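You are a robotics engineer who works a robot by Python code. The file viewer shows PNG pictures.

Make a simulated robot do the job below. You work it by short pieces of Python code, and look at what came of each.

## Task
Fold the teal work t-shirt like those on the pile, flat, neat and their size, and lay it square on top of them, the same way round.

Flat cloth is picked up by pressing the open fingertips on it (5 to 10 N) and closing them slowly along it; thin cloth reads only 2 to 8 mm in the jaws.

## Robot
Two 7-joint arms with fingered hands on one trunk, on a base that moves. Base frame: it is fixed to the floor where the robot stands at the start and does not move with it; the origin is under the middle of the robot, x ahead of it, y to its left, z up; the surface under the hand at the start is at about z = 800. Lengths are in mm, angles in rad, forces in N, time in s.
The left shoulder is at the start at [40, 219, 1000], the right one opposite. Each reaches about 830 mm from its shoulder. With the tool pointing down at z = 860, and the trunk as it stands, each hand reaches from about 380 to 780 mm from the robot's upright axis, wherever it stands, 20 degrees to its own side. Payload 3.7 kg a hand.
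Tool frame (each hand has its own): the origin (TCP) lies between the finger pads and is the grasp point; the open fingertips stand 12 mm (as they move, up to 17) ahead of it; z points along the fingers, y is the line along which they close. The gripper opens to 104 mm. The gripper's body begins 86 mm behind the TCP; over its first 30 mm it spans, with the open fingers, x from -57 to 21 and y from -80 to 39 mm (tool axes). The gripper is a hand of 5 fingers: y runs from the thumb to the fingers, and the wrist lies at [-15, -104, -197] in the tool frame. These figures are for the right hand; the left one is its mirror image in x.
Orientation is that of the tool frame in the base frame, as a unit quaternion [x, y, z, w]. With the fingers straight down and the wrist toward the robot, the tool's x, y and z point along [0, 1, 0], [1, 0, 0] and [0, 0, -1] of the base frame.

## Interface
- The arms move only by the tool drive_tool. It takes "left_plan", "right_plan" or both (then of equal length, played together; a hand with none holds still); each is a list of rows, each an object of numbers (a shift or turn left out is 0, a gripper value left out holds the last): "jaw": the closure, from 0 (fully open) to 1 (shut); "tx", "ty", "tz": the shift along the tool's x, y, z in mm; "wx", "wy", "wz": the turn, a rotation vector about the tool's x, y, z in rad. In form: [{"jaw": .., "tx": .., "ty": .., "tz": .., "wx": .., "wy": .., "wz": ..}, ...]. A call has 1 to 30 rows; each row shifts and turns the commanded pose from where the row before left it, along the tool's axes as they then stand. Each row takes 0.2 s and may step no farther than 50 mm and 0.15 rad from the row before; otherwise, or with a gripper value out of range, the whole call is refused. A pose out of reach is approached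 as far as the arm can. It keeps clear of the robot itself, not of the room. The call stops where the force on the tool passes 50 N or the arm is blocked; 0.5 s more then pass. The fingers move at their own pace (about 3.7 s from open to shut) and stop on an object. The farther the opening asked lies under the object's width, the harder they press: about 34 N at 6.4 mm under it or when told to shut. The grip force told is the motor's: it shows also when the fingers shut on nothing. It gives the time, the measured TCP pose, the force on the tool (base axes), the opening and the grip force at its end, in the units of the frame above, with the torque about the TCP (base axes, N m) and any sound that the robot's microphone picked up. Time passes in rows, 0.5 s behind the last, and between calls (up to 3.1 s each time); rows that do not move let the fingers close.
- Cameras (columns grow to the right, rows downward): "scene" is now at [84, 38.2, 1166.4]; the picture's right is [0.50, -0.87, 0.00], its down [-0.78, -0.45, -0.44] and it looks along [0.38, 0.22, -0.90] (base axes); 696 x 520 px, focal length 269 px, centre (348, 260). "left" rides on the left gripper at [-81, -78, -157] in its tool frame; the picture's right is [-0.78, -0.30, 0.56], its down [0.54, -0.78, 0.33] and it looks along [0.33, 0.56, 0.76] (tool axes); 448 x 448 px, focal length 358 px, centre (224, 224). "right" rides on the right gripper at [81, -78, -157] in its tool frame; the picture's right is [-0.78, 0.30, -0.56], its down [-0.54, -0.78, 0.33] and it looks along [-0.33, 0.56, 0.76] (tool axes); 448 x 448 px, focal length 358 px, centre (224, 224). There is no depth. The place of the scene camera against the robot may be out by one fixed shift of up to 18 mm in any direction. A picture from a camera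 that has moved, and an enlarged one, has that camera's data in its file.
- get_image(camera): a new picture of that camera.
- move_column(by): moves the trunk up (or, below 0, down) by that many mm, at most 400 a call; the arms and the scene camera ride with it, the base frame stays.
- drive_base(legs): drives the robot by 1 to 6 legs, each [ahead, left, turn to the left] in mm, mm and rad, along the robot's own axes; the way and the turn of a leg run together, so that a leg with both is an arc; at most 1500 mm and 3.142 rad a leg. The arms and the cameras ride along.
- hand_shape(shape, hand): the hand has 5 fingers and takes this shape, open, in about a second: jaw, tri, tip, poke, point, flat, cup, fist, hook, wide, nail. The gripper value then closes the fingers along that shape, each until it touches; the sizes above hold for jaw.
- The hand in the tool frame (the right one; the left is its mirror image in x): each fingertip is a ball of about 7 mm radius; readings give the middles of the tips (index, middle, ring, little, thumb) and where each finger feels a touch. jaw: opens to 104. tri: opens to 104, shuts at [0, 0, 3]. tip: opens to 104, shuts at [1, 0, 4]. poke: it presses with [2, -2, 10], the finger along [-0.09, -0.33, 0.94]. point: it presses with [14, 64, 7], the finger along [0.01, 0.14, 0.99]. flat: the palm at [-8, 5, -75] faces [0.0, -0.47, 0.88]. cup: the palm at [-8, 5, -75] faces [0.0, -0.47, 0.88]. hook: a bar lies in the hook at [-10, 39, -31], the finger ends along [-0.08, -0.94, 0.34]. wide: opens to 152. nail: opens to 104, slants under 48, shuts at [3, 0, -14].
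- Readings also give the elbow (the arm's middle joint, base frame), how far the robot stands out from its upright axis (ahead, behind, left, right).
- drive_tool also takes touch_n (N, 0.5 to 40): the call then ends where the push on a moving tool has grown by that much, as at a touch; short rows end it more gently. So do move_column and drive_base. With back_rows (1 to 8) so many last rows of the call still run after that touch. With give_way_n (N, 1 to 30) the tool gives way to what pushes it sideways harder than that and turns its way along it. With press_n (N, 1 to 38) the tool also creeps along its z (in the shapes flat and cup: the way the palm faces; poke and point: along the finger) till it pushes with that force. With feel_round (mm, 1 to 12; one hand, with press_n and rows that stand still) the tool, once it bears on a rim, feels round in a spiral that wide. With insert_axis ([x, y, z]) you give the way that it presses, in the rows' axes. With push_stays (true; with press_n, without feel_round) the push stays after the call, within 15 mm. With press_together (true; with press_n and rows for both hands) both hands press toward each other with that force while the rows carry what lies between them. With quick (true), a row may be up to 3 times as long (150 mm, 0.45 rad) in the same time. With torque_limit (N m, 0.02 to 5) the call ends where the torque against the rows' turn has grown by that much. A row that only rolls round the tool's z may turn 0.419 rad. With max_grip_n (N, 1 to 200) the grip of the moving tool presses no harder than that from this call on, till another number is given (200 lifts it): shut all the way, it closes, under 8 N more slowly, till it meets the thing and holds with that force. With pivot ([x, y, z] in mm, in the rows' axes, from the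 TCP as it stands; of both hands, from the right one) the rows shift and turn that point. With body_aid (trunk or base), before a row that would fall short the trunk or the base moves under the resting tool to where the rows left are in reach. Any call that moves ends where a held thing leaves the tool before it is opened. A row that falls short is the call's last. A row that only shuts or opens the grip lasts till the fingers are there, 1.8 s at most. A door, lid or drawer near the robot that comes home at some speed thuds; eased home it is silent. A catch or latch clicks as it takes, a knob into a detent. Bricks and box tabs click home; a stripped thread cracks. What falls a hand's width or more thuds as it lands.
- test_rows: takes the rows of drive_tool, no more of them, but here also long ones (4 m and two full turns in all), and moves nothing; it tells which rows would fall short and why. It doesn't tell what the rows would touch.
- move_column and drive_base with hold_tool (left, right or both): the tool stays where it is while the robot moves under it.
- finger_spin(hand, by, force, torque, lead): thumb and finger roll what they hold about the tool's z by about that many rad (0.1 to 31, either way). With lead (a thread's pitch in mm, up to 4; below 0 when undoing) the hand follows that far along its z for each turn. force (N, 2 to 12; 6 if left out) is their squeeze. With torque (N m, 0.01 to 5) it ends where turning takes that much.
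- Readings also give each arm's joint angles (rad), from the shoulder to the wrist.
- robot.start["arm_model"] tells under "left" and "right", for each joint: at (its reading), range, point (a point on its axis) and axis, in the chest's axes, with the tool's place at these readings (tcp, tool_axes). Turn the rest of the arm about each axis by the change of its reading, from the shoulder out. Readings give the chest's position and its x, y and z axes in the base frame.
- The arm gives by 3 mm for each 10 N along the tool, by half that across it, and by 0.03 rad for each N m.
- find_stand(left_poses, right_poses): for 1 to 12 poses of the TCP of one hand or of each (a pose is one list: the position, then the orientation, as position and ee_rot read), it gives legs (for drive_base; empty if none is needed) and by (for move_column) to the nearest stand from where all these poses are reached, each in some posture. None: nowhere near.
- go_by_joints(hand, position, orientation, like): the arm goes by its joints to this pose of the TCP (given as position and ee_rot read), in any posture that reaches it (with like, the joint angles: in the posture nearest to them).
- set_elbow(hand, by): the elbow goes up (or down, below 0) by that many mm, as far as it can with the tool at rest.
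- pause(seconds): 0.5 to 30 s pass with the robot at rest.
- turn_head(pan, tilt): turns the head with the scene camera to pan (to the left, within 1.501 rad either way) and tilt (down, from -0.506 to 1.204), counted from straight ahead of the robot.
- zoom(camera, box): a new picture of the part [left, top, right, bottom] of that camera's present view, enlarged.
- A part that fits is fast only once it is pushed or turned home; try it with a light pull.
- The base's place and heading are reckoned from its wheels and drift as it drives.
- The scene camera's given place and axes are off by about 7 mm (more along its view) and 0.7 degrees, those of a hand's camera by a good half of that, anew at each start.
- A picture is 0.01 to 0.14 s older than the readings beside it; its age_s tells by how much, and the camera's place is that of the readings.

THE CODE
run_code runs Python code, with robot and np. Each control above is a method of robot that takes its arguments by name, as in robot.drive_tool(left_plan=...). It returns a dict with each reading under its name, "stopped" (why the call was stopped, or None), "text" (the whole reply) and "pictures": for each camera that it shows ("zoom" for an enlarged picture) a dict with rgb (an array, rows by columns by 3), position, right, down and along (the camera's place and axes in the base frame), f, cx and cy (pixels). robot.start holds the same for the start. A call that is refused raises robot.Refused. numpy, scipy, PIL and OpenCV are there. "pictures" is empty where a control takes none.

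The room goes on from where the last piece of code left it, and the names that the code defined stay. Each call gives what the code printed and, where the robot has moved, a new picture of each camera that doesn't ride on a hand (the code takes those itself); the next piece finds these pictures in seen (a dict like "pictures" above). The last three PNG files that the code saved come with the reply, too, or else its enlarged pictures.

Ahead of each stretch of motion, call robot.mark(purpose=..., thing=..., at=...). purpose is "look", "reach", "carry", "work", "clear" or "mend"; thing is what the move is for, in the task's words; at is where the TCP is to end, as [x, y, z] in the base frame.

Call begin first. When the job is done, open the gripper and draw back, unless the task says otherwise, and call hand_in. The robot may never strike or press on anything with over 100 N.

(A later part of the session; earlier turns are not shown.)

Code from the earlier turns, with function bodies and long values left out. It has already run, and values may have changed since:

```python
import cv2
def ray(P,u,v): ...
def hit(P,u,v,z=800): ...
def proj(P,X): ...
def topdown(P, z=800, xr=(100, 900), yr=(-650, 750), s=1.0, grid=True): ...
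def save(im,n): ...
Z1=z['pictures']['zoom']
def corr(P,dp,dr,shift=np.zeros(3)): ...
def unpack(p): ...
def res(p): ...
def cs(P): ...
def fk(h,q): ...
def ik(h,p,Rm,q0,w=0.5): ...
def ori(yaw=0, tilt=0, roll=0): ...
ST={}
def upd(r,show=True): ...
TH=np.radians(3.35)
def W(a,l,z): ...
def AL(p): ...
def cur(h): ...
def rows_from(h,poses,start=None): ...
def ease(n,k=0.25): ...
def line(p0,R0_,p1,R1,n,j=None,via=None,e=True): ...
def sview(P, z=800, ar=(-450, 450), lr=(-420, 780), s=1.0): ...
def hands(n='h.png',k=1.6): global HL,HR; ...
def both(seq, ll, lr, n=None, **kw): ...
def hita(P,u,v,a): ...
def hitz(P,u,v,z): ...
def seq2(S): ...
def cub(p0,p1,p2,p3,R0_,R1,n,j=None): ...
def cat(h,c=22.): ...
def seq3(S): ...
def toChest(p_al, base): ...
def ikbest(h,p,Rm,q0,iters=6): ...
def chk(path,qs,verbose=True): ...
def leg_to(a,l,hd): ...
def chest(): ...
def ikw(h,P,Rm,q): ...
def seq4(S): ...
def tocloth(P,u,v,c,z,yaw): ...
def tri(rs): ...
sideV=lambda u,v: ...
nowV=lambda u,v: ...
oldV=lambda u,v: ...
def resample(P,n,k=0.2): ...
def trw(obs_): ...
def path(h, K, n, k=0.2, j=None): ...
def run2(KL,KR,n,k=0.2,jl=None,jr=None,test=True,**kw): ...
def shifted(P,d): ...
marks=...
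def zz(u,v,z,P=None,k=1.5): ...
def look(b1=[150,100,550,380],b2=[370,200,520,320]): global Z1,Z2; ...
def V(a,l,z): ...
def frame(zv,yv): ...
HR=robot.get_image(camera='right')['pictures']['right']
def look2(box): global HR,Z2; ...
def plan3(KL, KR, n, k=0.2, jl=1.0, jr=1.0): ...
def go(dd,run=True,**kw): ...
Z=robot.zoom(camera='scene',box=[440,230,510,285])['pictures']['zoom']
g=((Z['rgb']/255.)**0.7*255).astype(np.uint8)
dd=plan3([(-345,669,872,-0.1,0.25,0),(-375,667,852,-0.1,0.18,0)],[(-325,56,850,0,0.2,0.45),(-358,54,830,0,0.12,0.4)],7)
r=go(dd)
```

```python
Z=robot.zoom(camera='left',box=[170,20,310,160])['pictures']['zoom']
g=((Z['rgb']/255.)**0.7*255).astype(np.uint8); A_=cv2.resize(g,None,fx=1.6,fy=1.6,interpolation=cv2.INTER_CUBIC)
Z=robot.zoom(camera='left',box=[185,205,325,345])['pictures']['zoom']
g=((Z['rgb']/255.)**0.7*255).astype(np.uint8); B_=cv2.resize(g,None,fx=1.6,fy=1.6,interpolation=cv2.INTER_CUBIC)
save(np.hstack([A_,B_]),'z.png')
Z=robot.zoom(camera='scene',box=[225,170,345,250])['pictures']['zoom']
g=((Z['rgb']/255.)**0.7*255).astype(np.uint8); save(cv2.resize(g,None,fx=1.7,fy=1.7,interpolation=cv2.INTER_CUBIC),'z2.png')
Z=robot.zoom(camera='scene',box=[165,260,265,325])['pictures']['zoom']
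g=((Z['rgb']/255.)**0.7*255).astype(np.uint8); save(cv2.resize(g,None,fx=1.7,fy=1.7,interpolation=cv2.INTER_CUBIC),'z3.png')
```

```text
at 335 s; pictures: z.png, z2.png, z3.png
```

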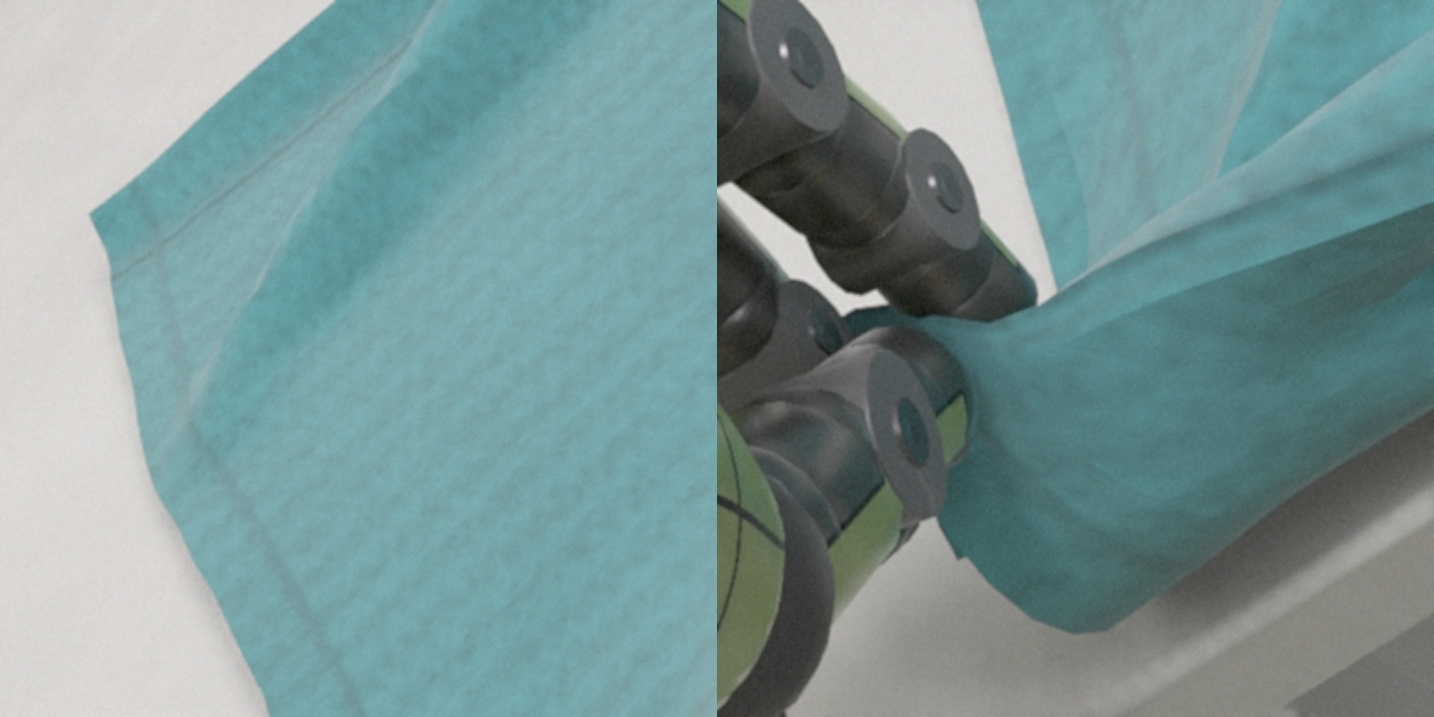

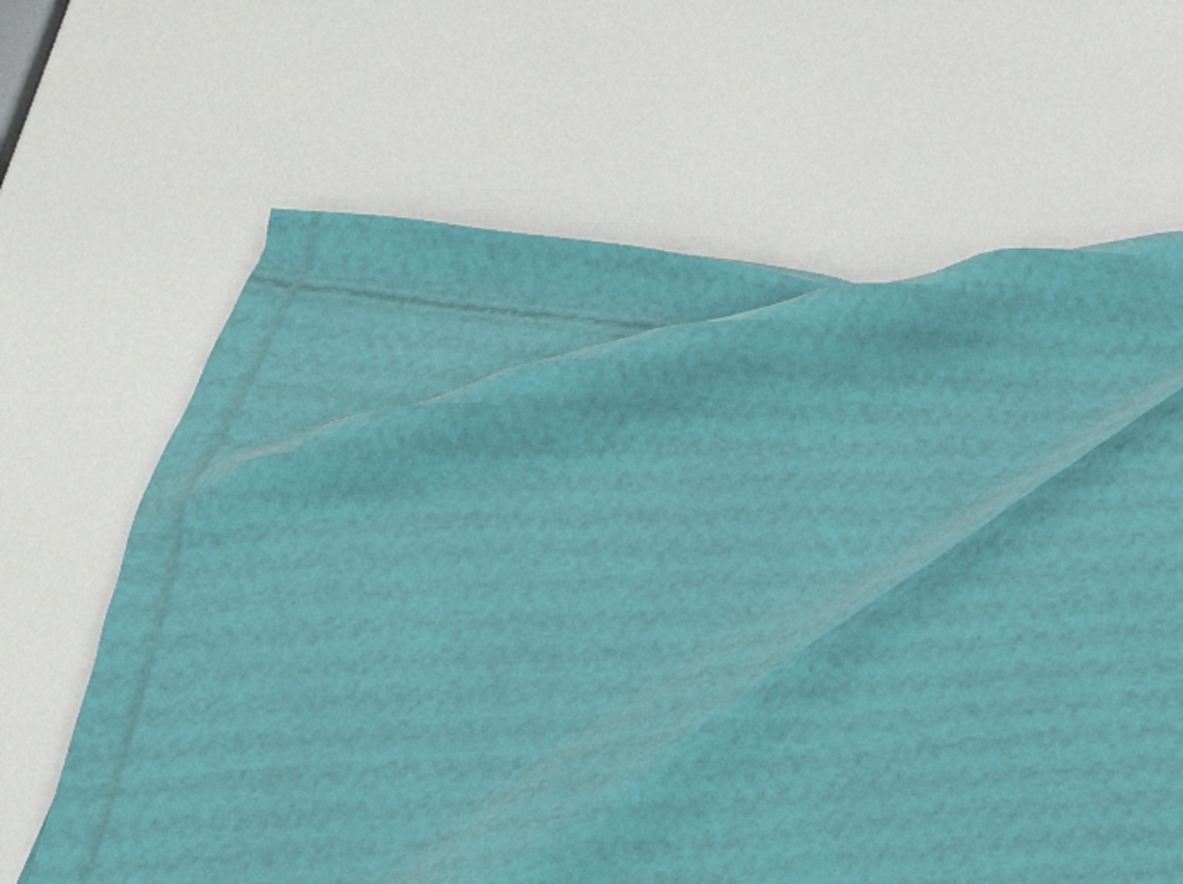

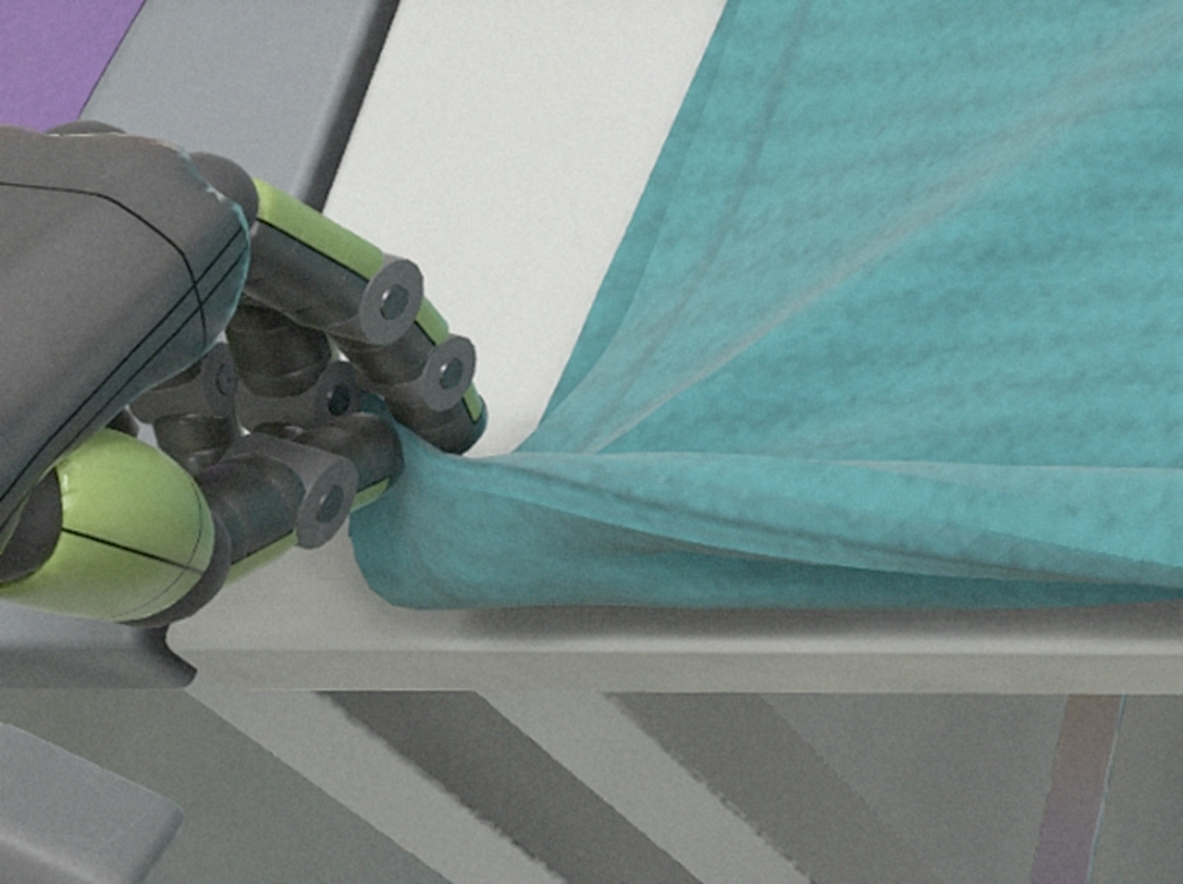

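```python
robot.mark(purpose='work',thing='side flap of the teal t-shirt',at=[float(x) for x in W(-262,60,828)])
dd=plan3([(-348,668,878,-0.1,0.22,0),(-298,668,880,-0.1,0.28,0),(-256,668,842,-0.1,0.3,0)],
         [(-336,57,858,0,0.18,0.4),(-296,59,860,0,0.22,0.35),(-260,60,830,0,0.25,0.3)],9)
r=go(dd)
if r is not None:
    look(b1=[160,60,540,340],b2=[370,200,520,320])
    save(sview(cs(Z1),z=804,ar=(-420,260),lr=(-100,760),s=1.5),'z.png')
```

```text
t 337.3 stopped None base [-243.2, 117.1, 0.056] chest z 1196.8
  left [205.2, 473.0, 840.7] yaw/roll/tilt [-0.043  0.006  0.292] F [-0.7, 0.0, 0.7] w 0.2 g 33.5 q [0.714, 1.332, -1.306, 1.995, 0.073, -0.583, 1.384]
  right [236.6, -133.8, 829.6] yaw/roll/tilt [0.051 0.299 0.241] F [-0.4, 0.5, -0.2] w 2.6 g 34.1 q [0.04, 1.026, -0.447, 1.983, 0.431, -0.635, 0.995]
  extra {"left joints allow a turn about the tool's z of": [0.349, -2.269], "right joints allow a turn about the tool's z of": [1.571, -0.349]}
at 337 s; pictures: scene, h.png, z2.png, z.png
```

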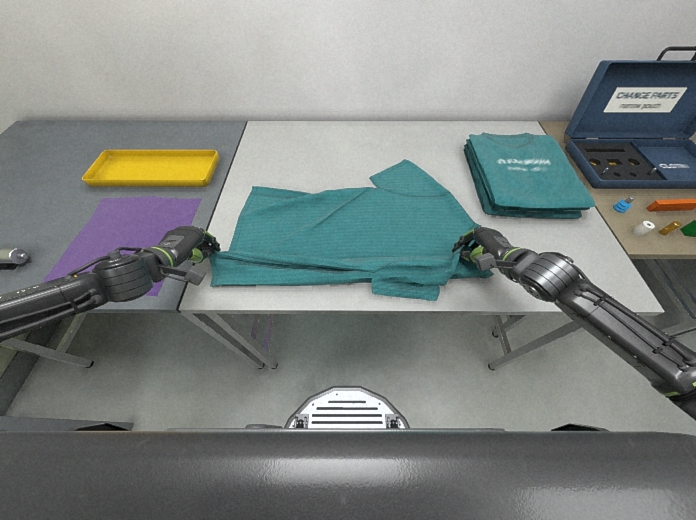

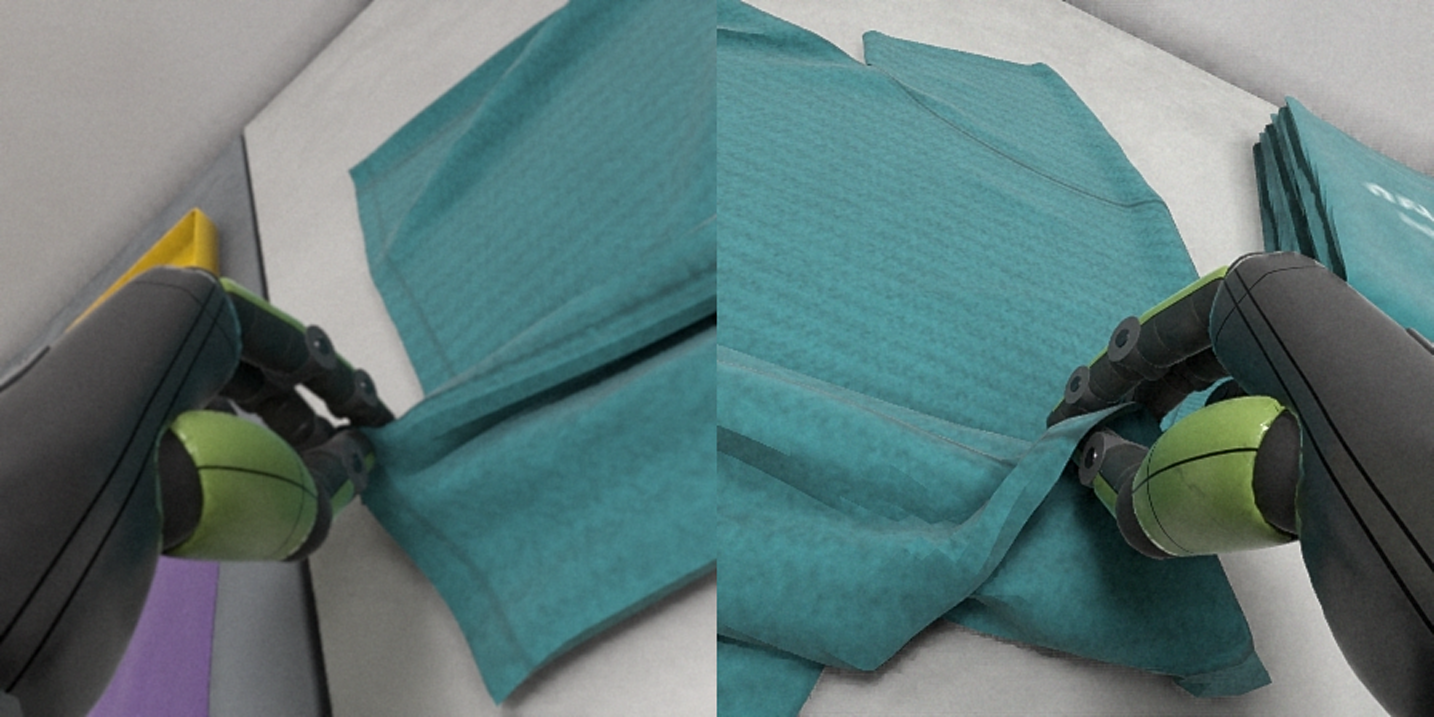

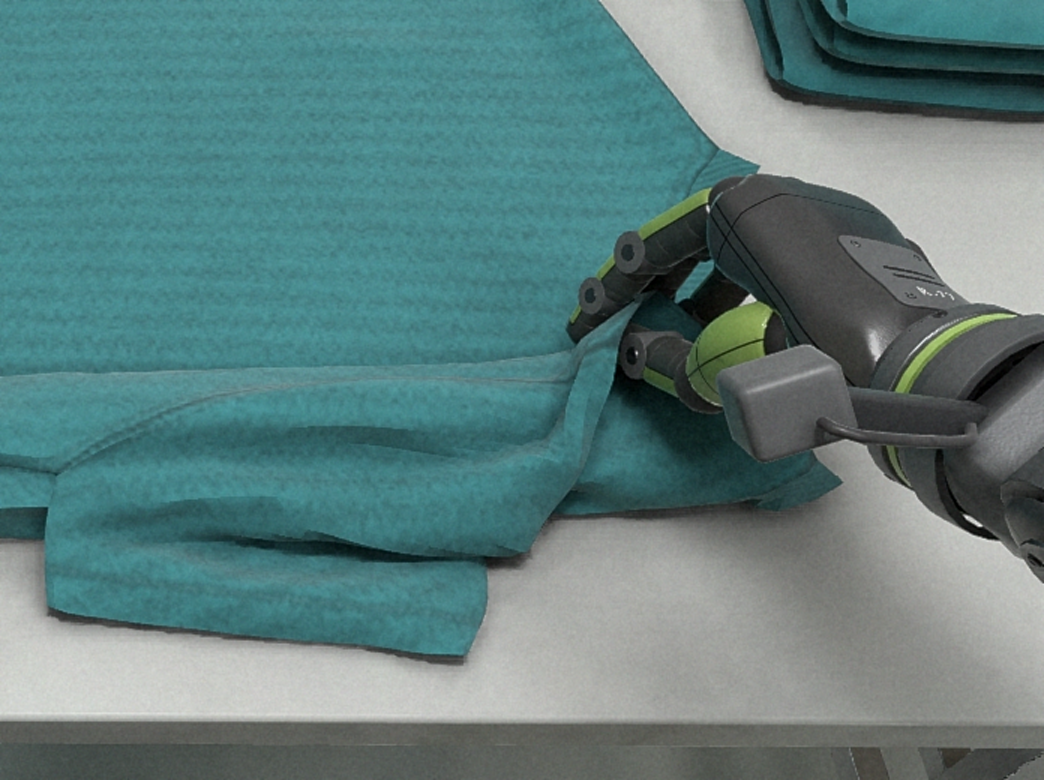

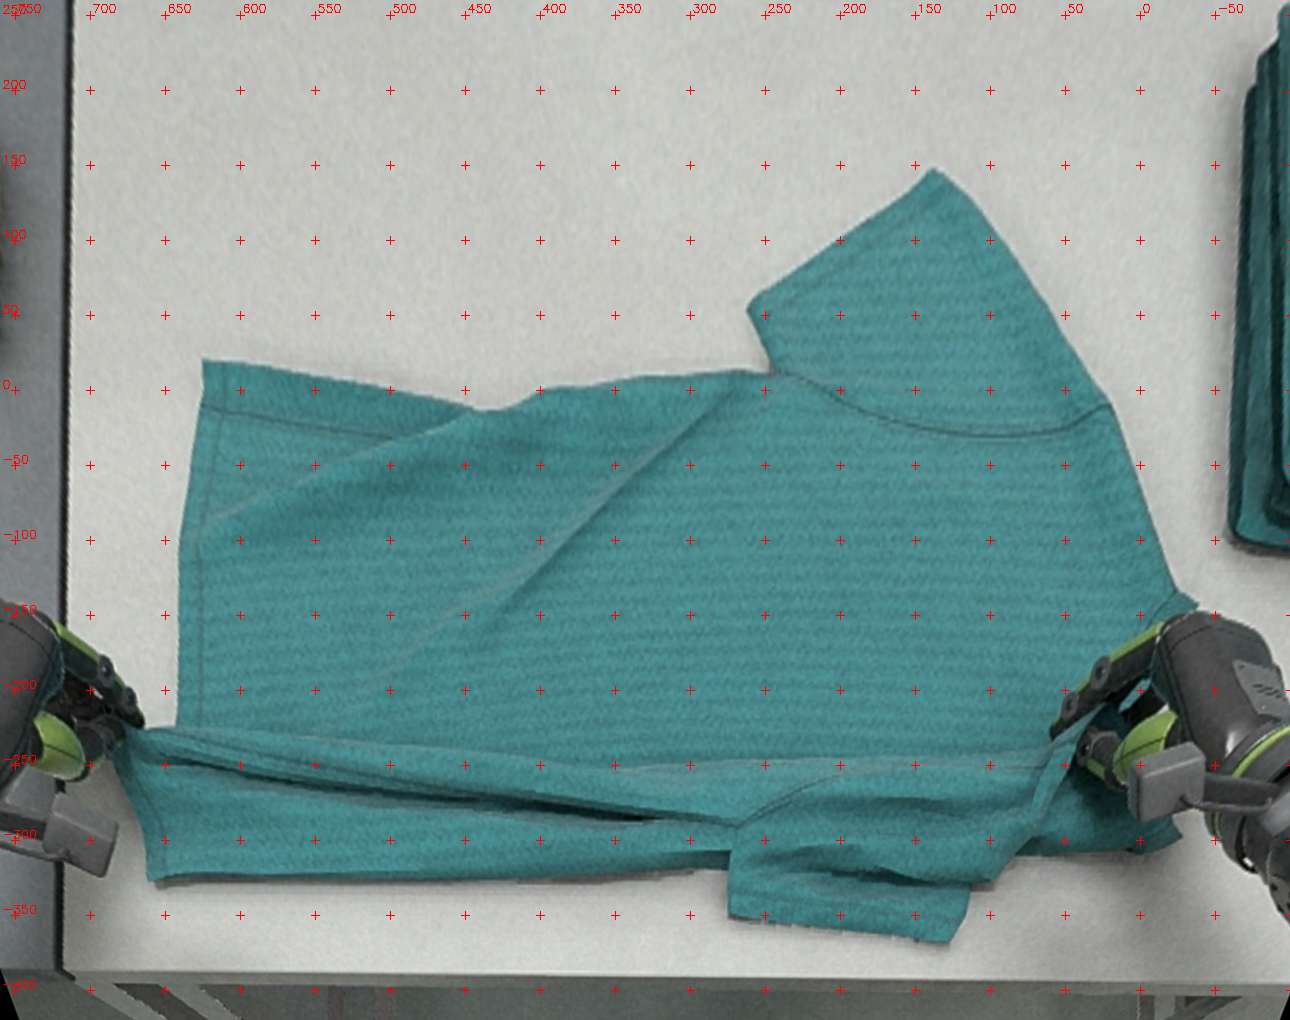

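```python
robot.mark(purpose='reach',thing='sleeve tip of the teal t-shirt',at=[float(x) for x in W(-352,142,812)])
p,R=cur('right')
pl=[(p-R[:,2]*d_,R,j) for d_,j in [(0,0.94),(1,0.88),(3,0.82),(7,0.76),(14,0.74),(26,0.74)]]
pl+=line(pl[-1][0],R,W(-352,142,838),ori(TH,0.0),8,0.76,via=W(-300,70,915))
r=go(dict(right_plan=rows_from('right',pl)))
if r is not None:
    look(b1=[160,60,540,340],b2=[370,200,520,320])
    save(marks('right',HR,806,(-400,-280),(60,240),5),'z.png')
```

```text
t 340.5 stopped None base [-243.2, 117.1, 0.056] chest z 1196.8
  left [205.0, 473.4, 840.8] yaw/roll/tilt [-0.043  0.006  0.292] F [-0.6, -0.1, 0.5] w 0.2 g 34.2 q [0.714, 1.332, -1.304, 1.995, 0.073, -0.583, 1.384]
  right [140.0, -57.2, 837.9] yaw/roll/tilt [ 0.059 -0.     0.008] F [0.0, -0.1, 0.0] w 26.1 g 0.1 q [0.211, 0.845, -0.707, 2.328, 0.243, -1.424, 0.988]
  extra {"right joints allow a turn about the tool's z of": [0.698, -4.363]}
at 341 s; pictures: scene, h.png, z2.png, z.png
```

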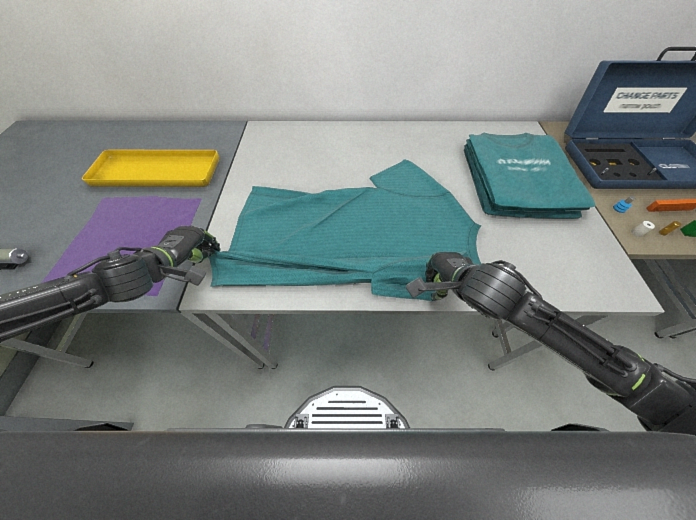

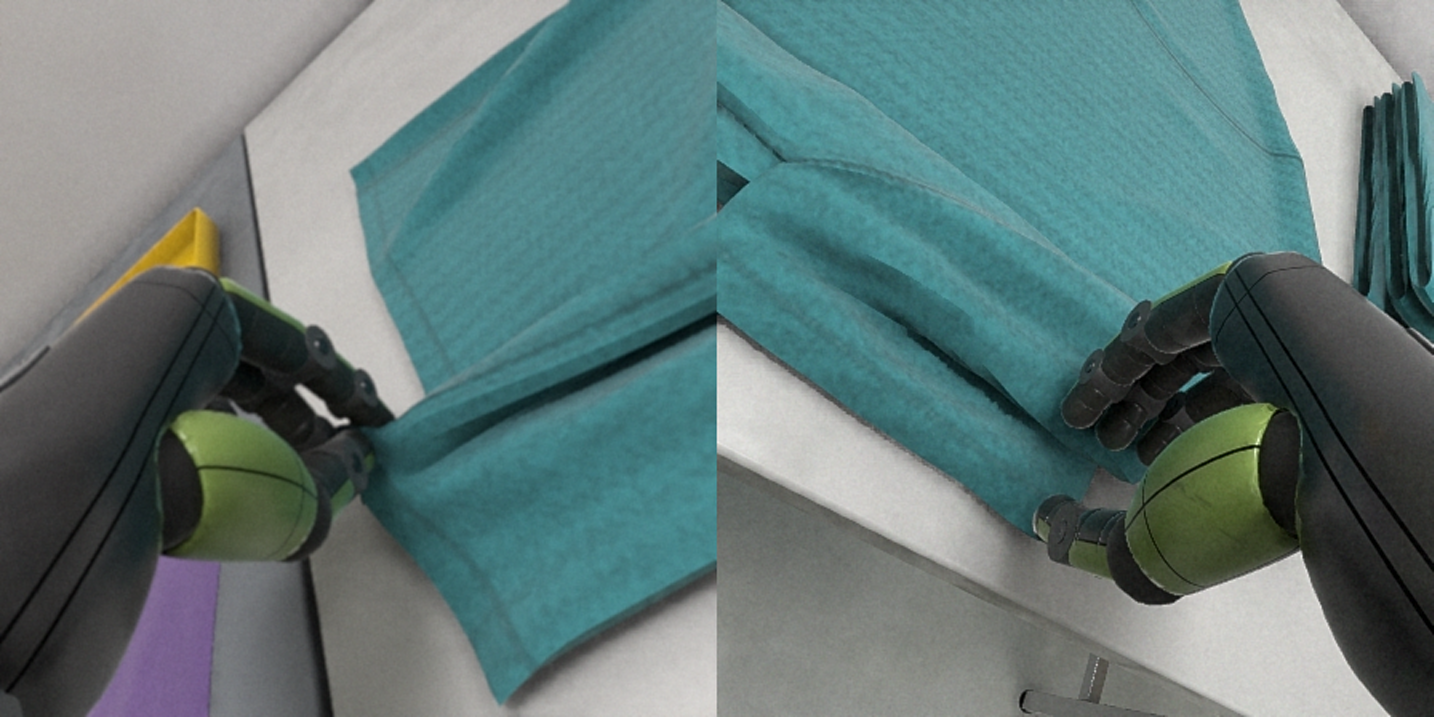

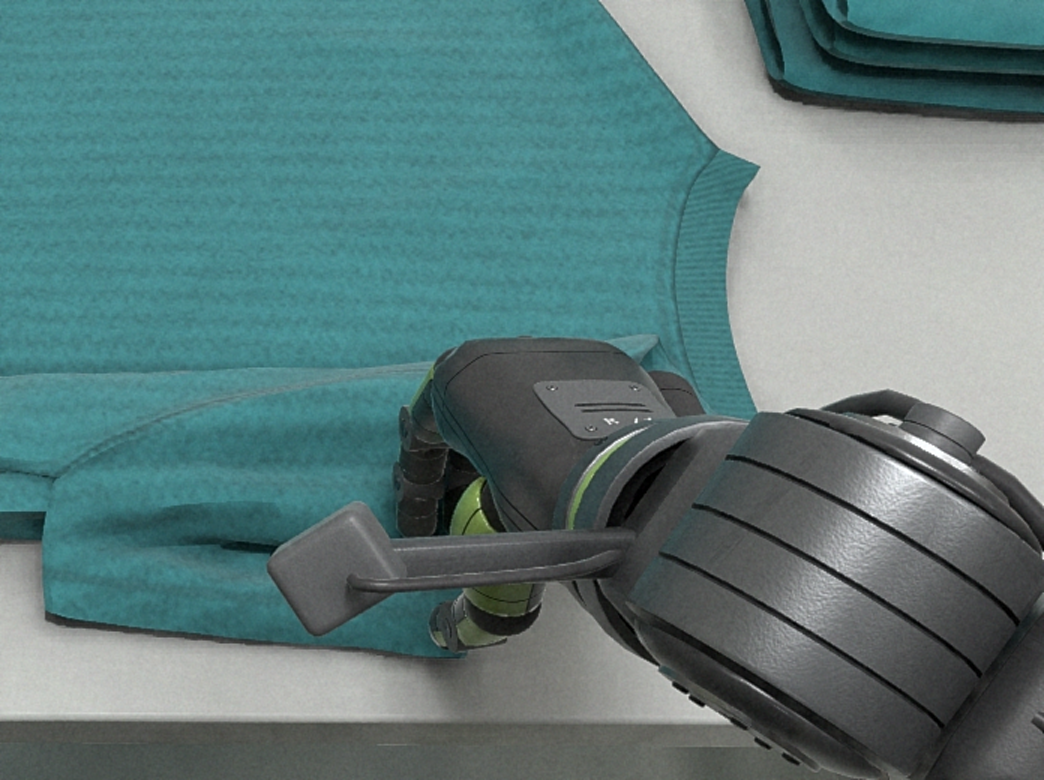

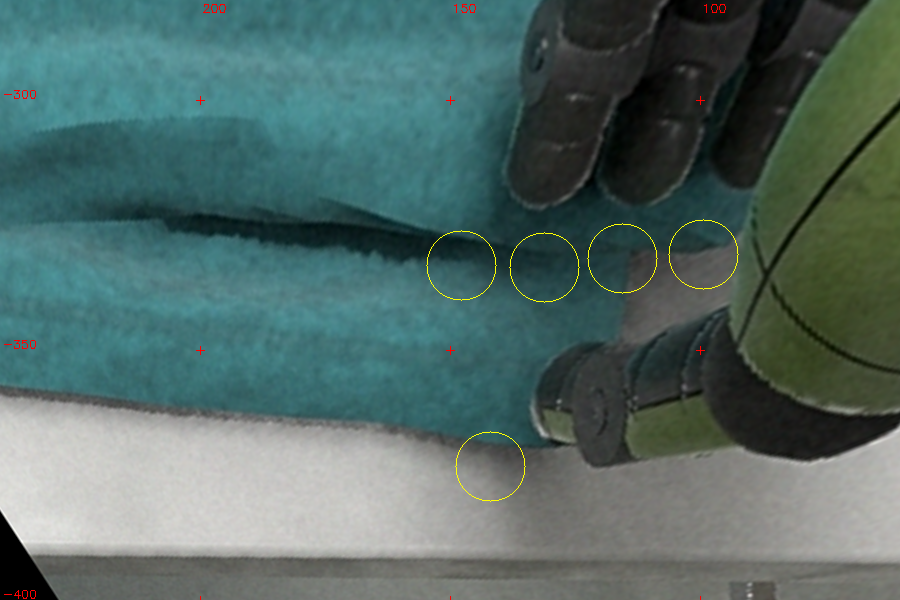

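```python
p,R=cur('right'); Rt=ori(TH,0.0)
pl=line(p,R,W(-354.5,147,820),Rt,3,0.81)+[(W(-354.5,147,820-2*i),Rt,0.81) for i in range(1,8)]
r=upd(robot.drive_tool(right_plan=rows_from('right',pl),touch_n=2.5))
rows=[dict(jaw=0.81)]*3+[dict(jaw=float(j)) for j in (0.85,0.89,0.93,0.97,1.0)]+[dict(jaw=1.0)]*3
r=upd(robot.drive_tool(right_plan=rows,press_n=5))
p,R=cur('right')
r=upd(robot.drive_tool(right_plan=rows_from('right',line(p,R,W(-385,148,850),R,5,1.0))))
look(b1=[160,60,540,340],b2=[370,200,520,320])
```

```text
t 343.0 stopped stopped in row 9 (right hand): the force on the tool changed by as much as was asked; the commanded pose now lies on the row's line, as far along as the tool got base [-243.2, 117.1, 0.056] chest z 1196.9
  left [204.9, 473.5, 840.7] yaw/roll/tilt [-0.043  0.006  0.292] F [-0.7, -0.1, 0.6] w 0.2 g 34.0 q [0.714, 1.332, -1.304, 1.995, 0.073, -0.583, 1.384]
  right [137.4, -52.7, 812.5] yaw/roll/tilt [ 0.059  0.    -0.003] F [0.0, 0.4, 1.0] w 18.2 g 0.0 q [0.175, 0.819, -0.737, 2.274, 0.185, -1.37, 0.993]
  extra {"right joints allow a turn about the tool's z of": [1.222, -4.363], 'stopped in row 9 (right hand)': "the force on the tool changed by as much as was asked; the commanded pose now lies on the row's line, as far along as the tool got"}
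t 345.9 stopped None base [-243.2, 117.1, 0.054] chest z 1197.0
  left [204.7, 473.5, 841.0] yaw/roll/tilt [-0.043  0.008  0.294] F [-0.7, -0.1, 0.6] w 0.2 g 34.5 q [0.714, 1.332, -1.304, 1.995, 0.073, -0.583, 1.384]
  right [137.6, -52.4, 811.0] yaw/roll/tilt [ 0.059 -0.     0.003] F [0.2, -1.3, 5.5] w 4.6 g 34.0 q [0.171, 0.817, -0.737, 2.269, 0.176, -1.365, 0.993]
  extra {'left_mean force': [-0.69, -0.08, 0.61], 'right_mean force': [0.26, -0.19, 4.41], "right joints allow a turn about the tool's z of": [1.222, -4.363]}
t 347.4 stopped None base [-243.2, 117.1, 0.056] chest z 1196.9
  left [204.9, 473.5, 840.9] yaw/roll/tilt [-0.043  0.009  0.292] F [-0.7, -0.1, 0.7] w 0.2 g 34.3 q [0.714, 1.332, -1.304, 1.995, 0.073, -0.583, 1.384]
  right [106.7, -52.9, 848.2] yaw/roll/tilt [ 0.059  0.001 -0.001] F [0.2, 0.0, -0.1] w 3.8 g 34.1 q [0.152, 0.859, -0.705, 2.442, 0.204, -1.499, 1.023]
  extra {"right joints allow a turn about the tool's z of": [1.047, -4.538]}
at 347 s; pictures: scene, h.png, z.png, z2.png
```

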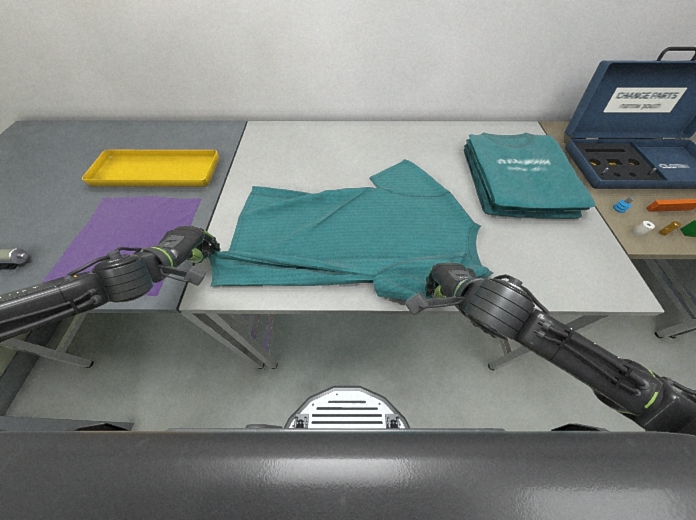

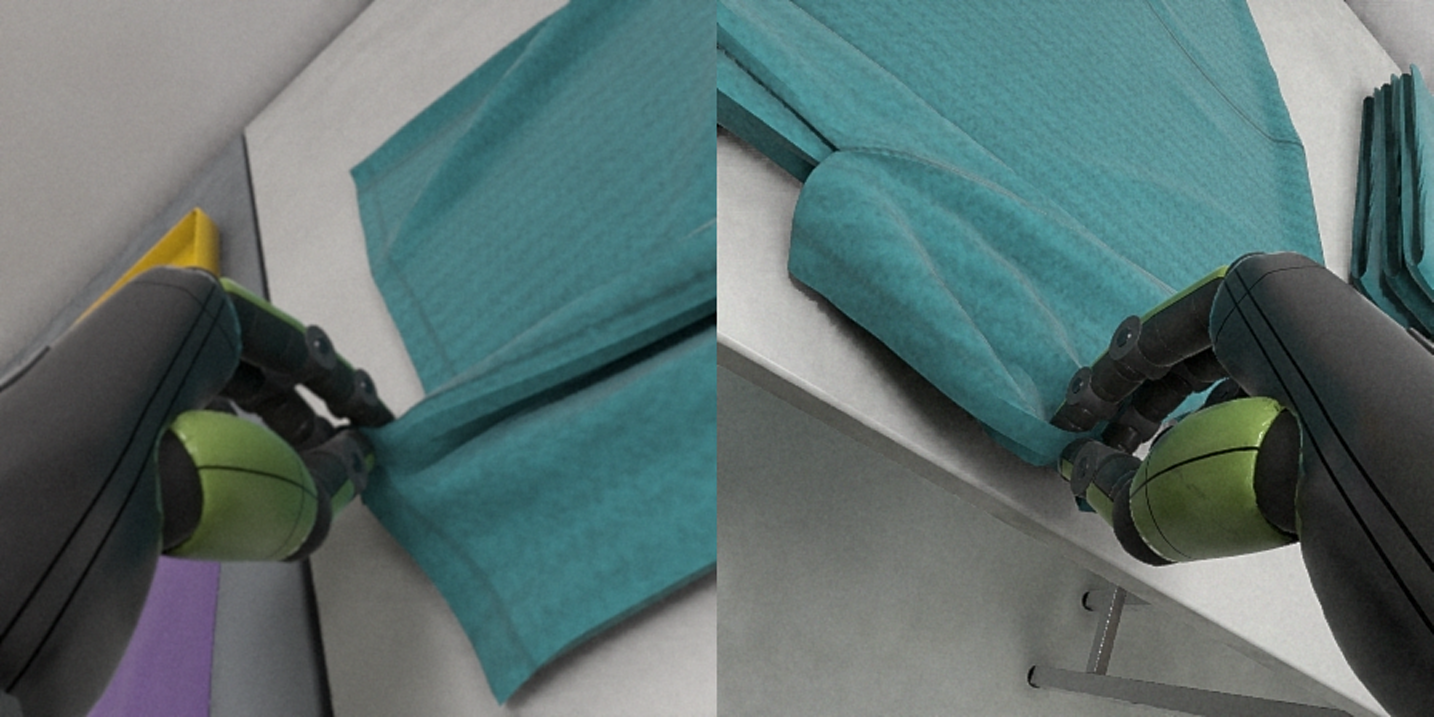

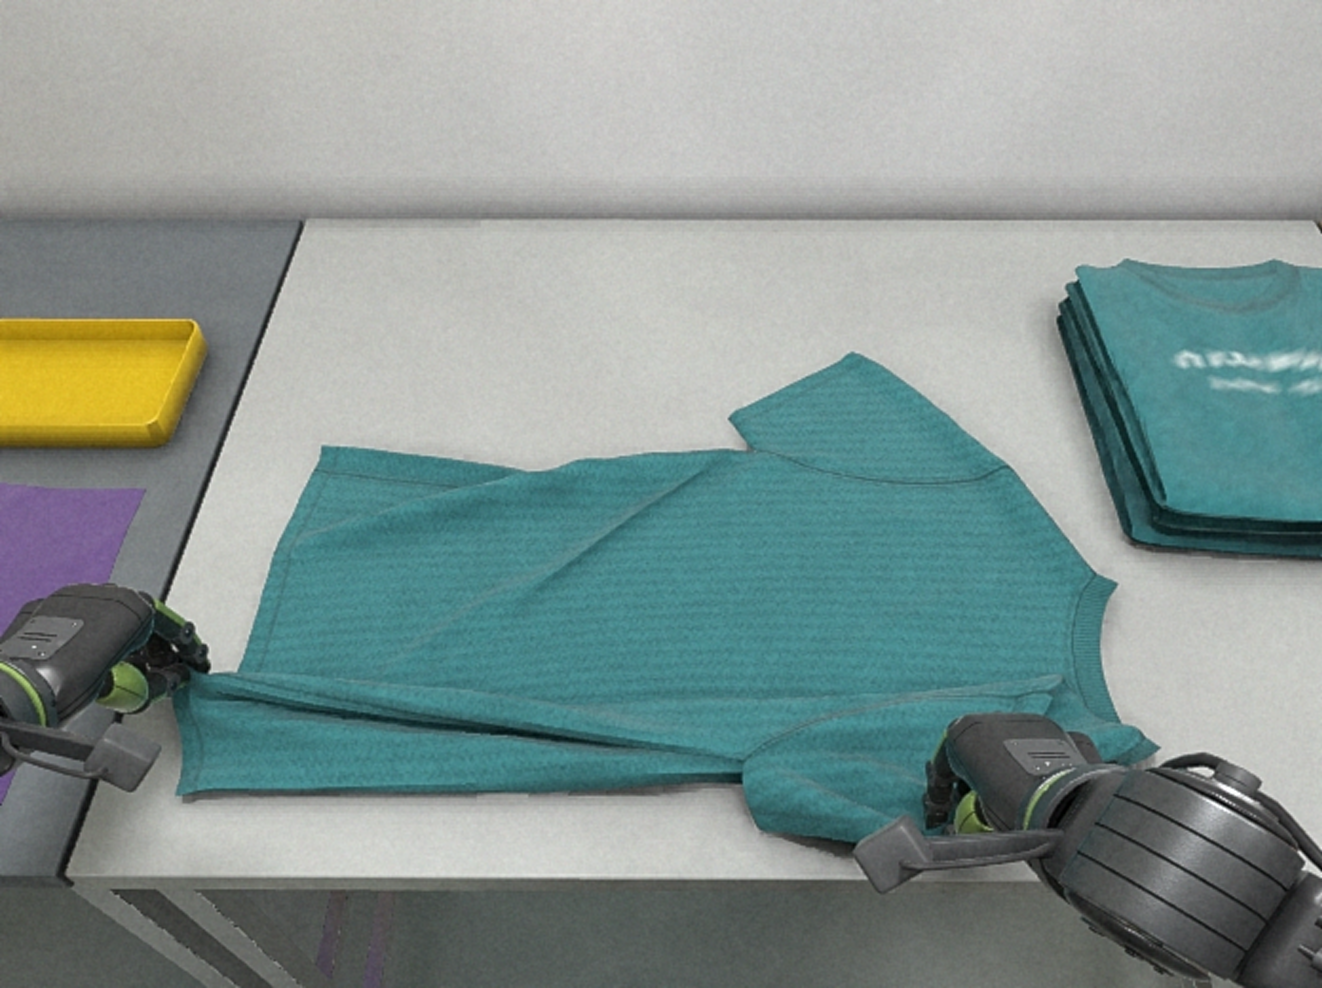

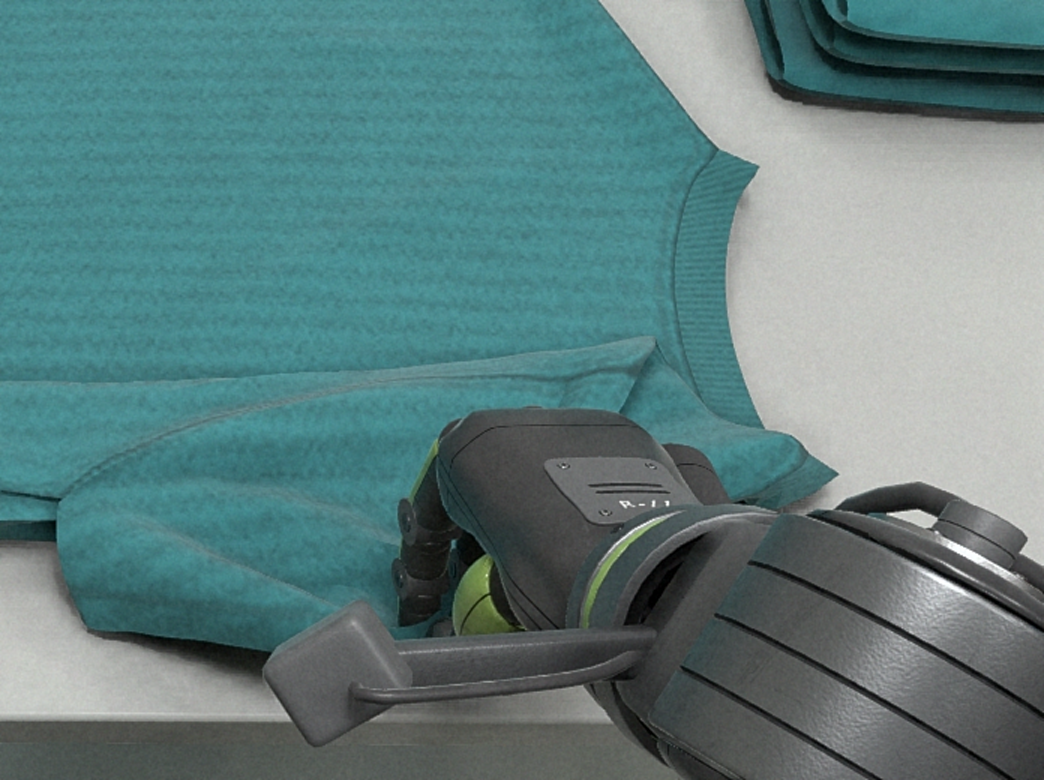

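```python
robot.mark(purpose='work',thing='side flap of the teal t-shirt',at=[float(x) for x in W(-500,163,950)])
dd=plan3([(-262,668,866,-0.1,0.22,0)],[(-372,163,950,0,-0.12,0)],6)
r=go(dd)
if r is not None:
    r=upd(robot.drive_base(legs=[[-122,0,0]]))
    print(AL(cur('left')[0]),AL(cur('right')[0]),AL(np.r_[ST['robot x, y, heading'][:2],0]))
    look(b1=[160,60,540,340],b2=[370,170,520,300])
    save(sview(cs(Z1),z=804,ar=(-420,260),lr=(-100,760),s=1.5),'z.png')
```

```text
t 349.2 stopped None base [-243.2, 117.1, 0.056] chest z 1197.0
  left [199.1, 473.1, 866.1] yaw/roll/tilt [-0.041 -0.001  0.224] F [-0.6, -0.1, 0.6] w 0.2 g 34.1 q [0.82, 1.375, -1.321, 2.053, 0.346, -0.63, 1.19]
  right [119.2, -37.2, 949.9] yaw/roll/tilt [ 0.061 -0.005 -0.122] F [-0.2, 0.2, -0.3] w 3.8 g 34.1 q [0.585, 0.733, -0.644, 2.477, 0.66, -1.946, 1.033]
  extra {"left joints allow a turn about the tool's z of": [0.175, -2.269], "right joints allow a turn about the tool's z of": [1.396, -4.363]}
t 351.2 stopped None base [-364.8, 104.2, 0.057] chest z 1197.2
  left [76.4, 467.1, 865.8] yaw/roll/tilt [-0.042 -0.005  0.217] F [-0.6, -0.3, 0.7] w 0.2 g 33.8 q [0.826, 1.374, -1.323, 2.047, 0.363, -0.628, 1.18]
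  right [-2.9, -44.2, 949.6] yaw/roll/tilt [ 0.061 -0.005 -0.122] F [0.0, -0.1, -0.4] w 3.8 g 34.1 q [0.585, 0.733, -0.644, 2.475, 0.658, -1.944, 1.033]
[-384.957  669.138] [-493.999  163.346] [-846.609  332.64 ]
at 352 s; pictures: scene, h.png, z2.png, z.png
```

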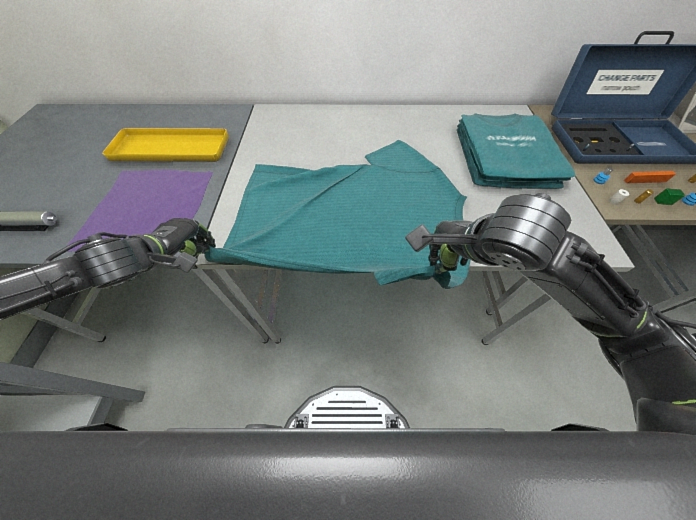

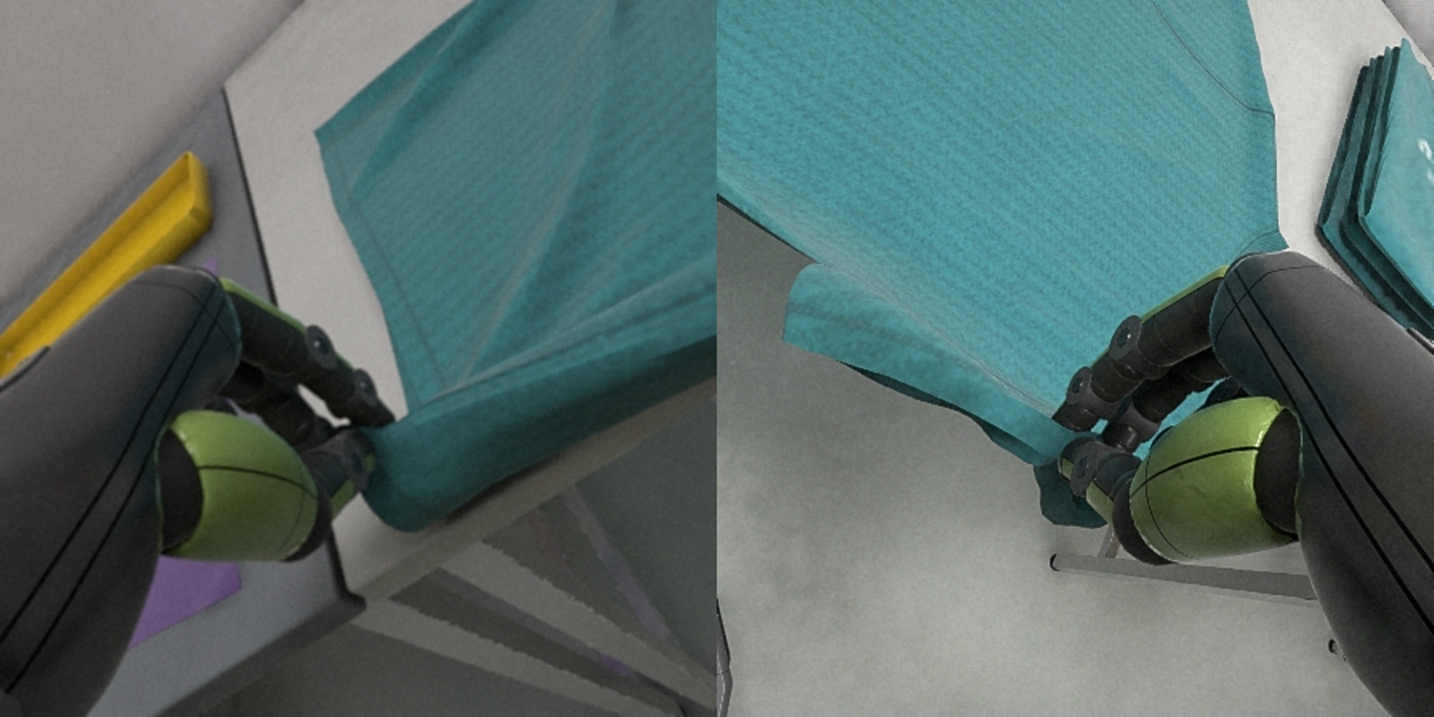

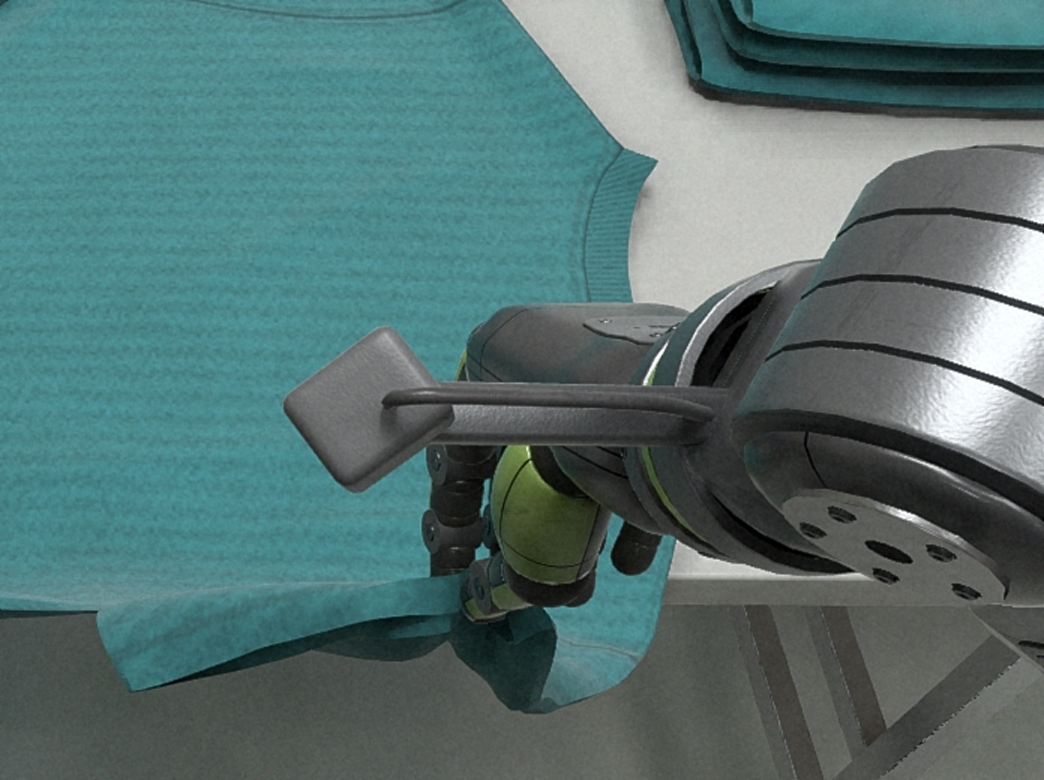

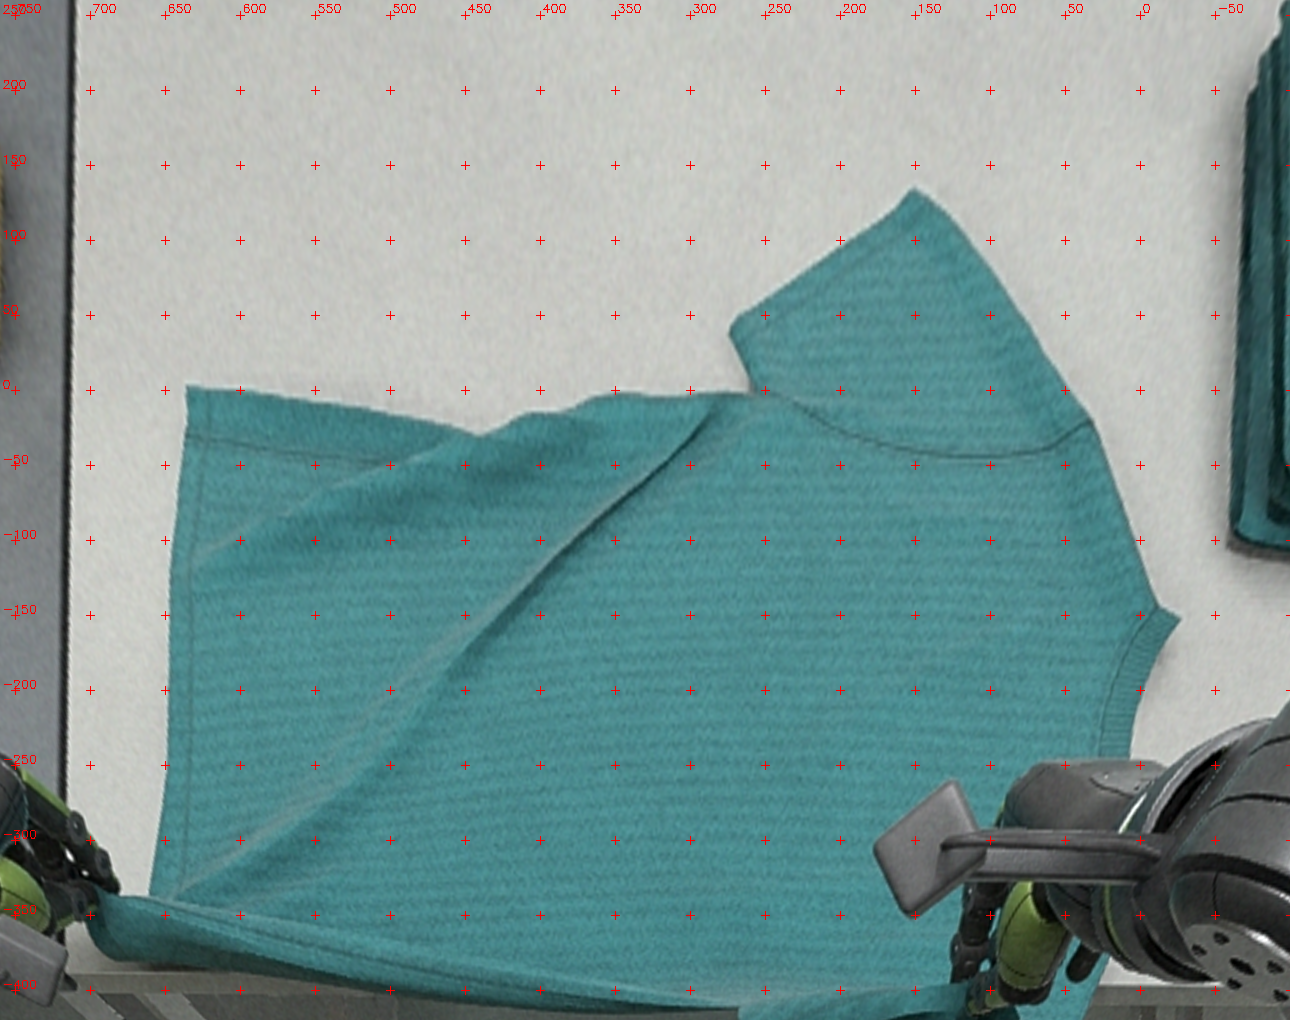

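```python
robot.mark(purpose='work',thing='side A of the teal t-shirt, folding it in',at=[float(x) for x in W(-160,163,828)])
dd=plan3([(-380,668,868,-0.1,0.22,0),(-370,668,870,-0.1,0.25,0),(-352,667,866,-0.1,0.28,0),(-332,666,852,-0.1,0.3,0),(-320,665,836,-0.1,0.3,0)],
         [(-435,163,998,0,0.0,0),(-365,163,1012,0,0.15,0),(-285,163,990,0,0.3,0.1),(-212,163,925,0,0.45,0.2),(-168,163,838,0,0.5,0.25)],16)
r=go(dd)
if r is not None:
    look(b1=[160,60,540,340],b2=[370,170,520,300])
    save(sview(cs(Z1),z=806,ar=(-420,260),lr=(-100,760),s=1.5),'z.png')
```

```text
t 355.5 stopped None base [-364.6, 104.2, 0.057] chest z 1197.0
  left [141.7, 466.7, 836.1] yaw/roll/tilt [-0.043 -0.001  0.3  ] F [-0.8, 0.2, 0.9] w 0.2 g 34.5 q [0.791, 1.185, -1.283, 1.799, 0.236, -0.545, 1.211]
  right [322.3, -25.5, 837.8] yaw/roll/tilt [0.056 0.248 0.501] F [-0.4, 0.0, 0.1] w 3.5 g 34.0 q [0.639, 0.445, -0.742, 1.286, 0.01, -0.541, 1.059]
  extra {"left joints allow a turn about the tool's z of": [0.349, -2.618], "right joints allow a turn about the tool's z of": [2.094, -1.571]}
at 356 s; pictures: scene, h.png, z2.png, z.png
```

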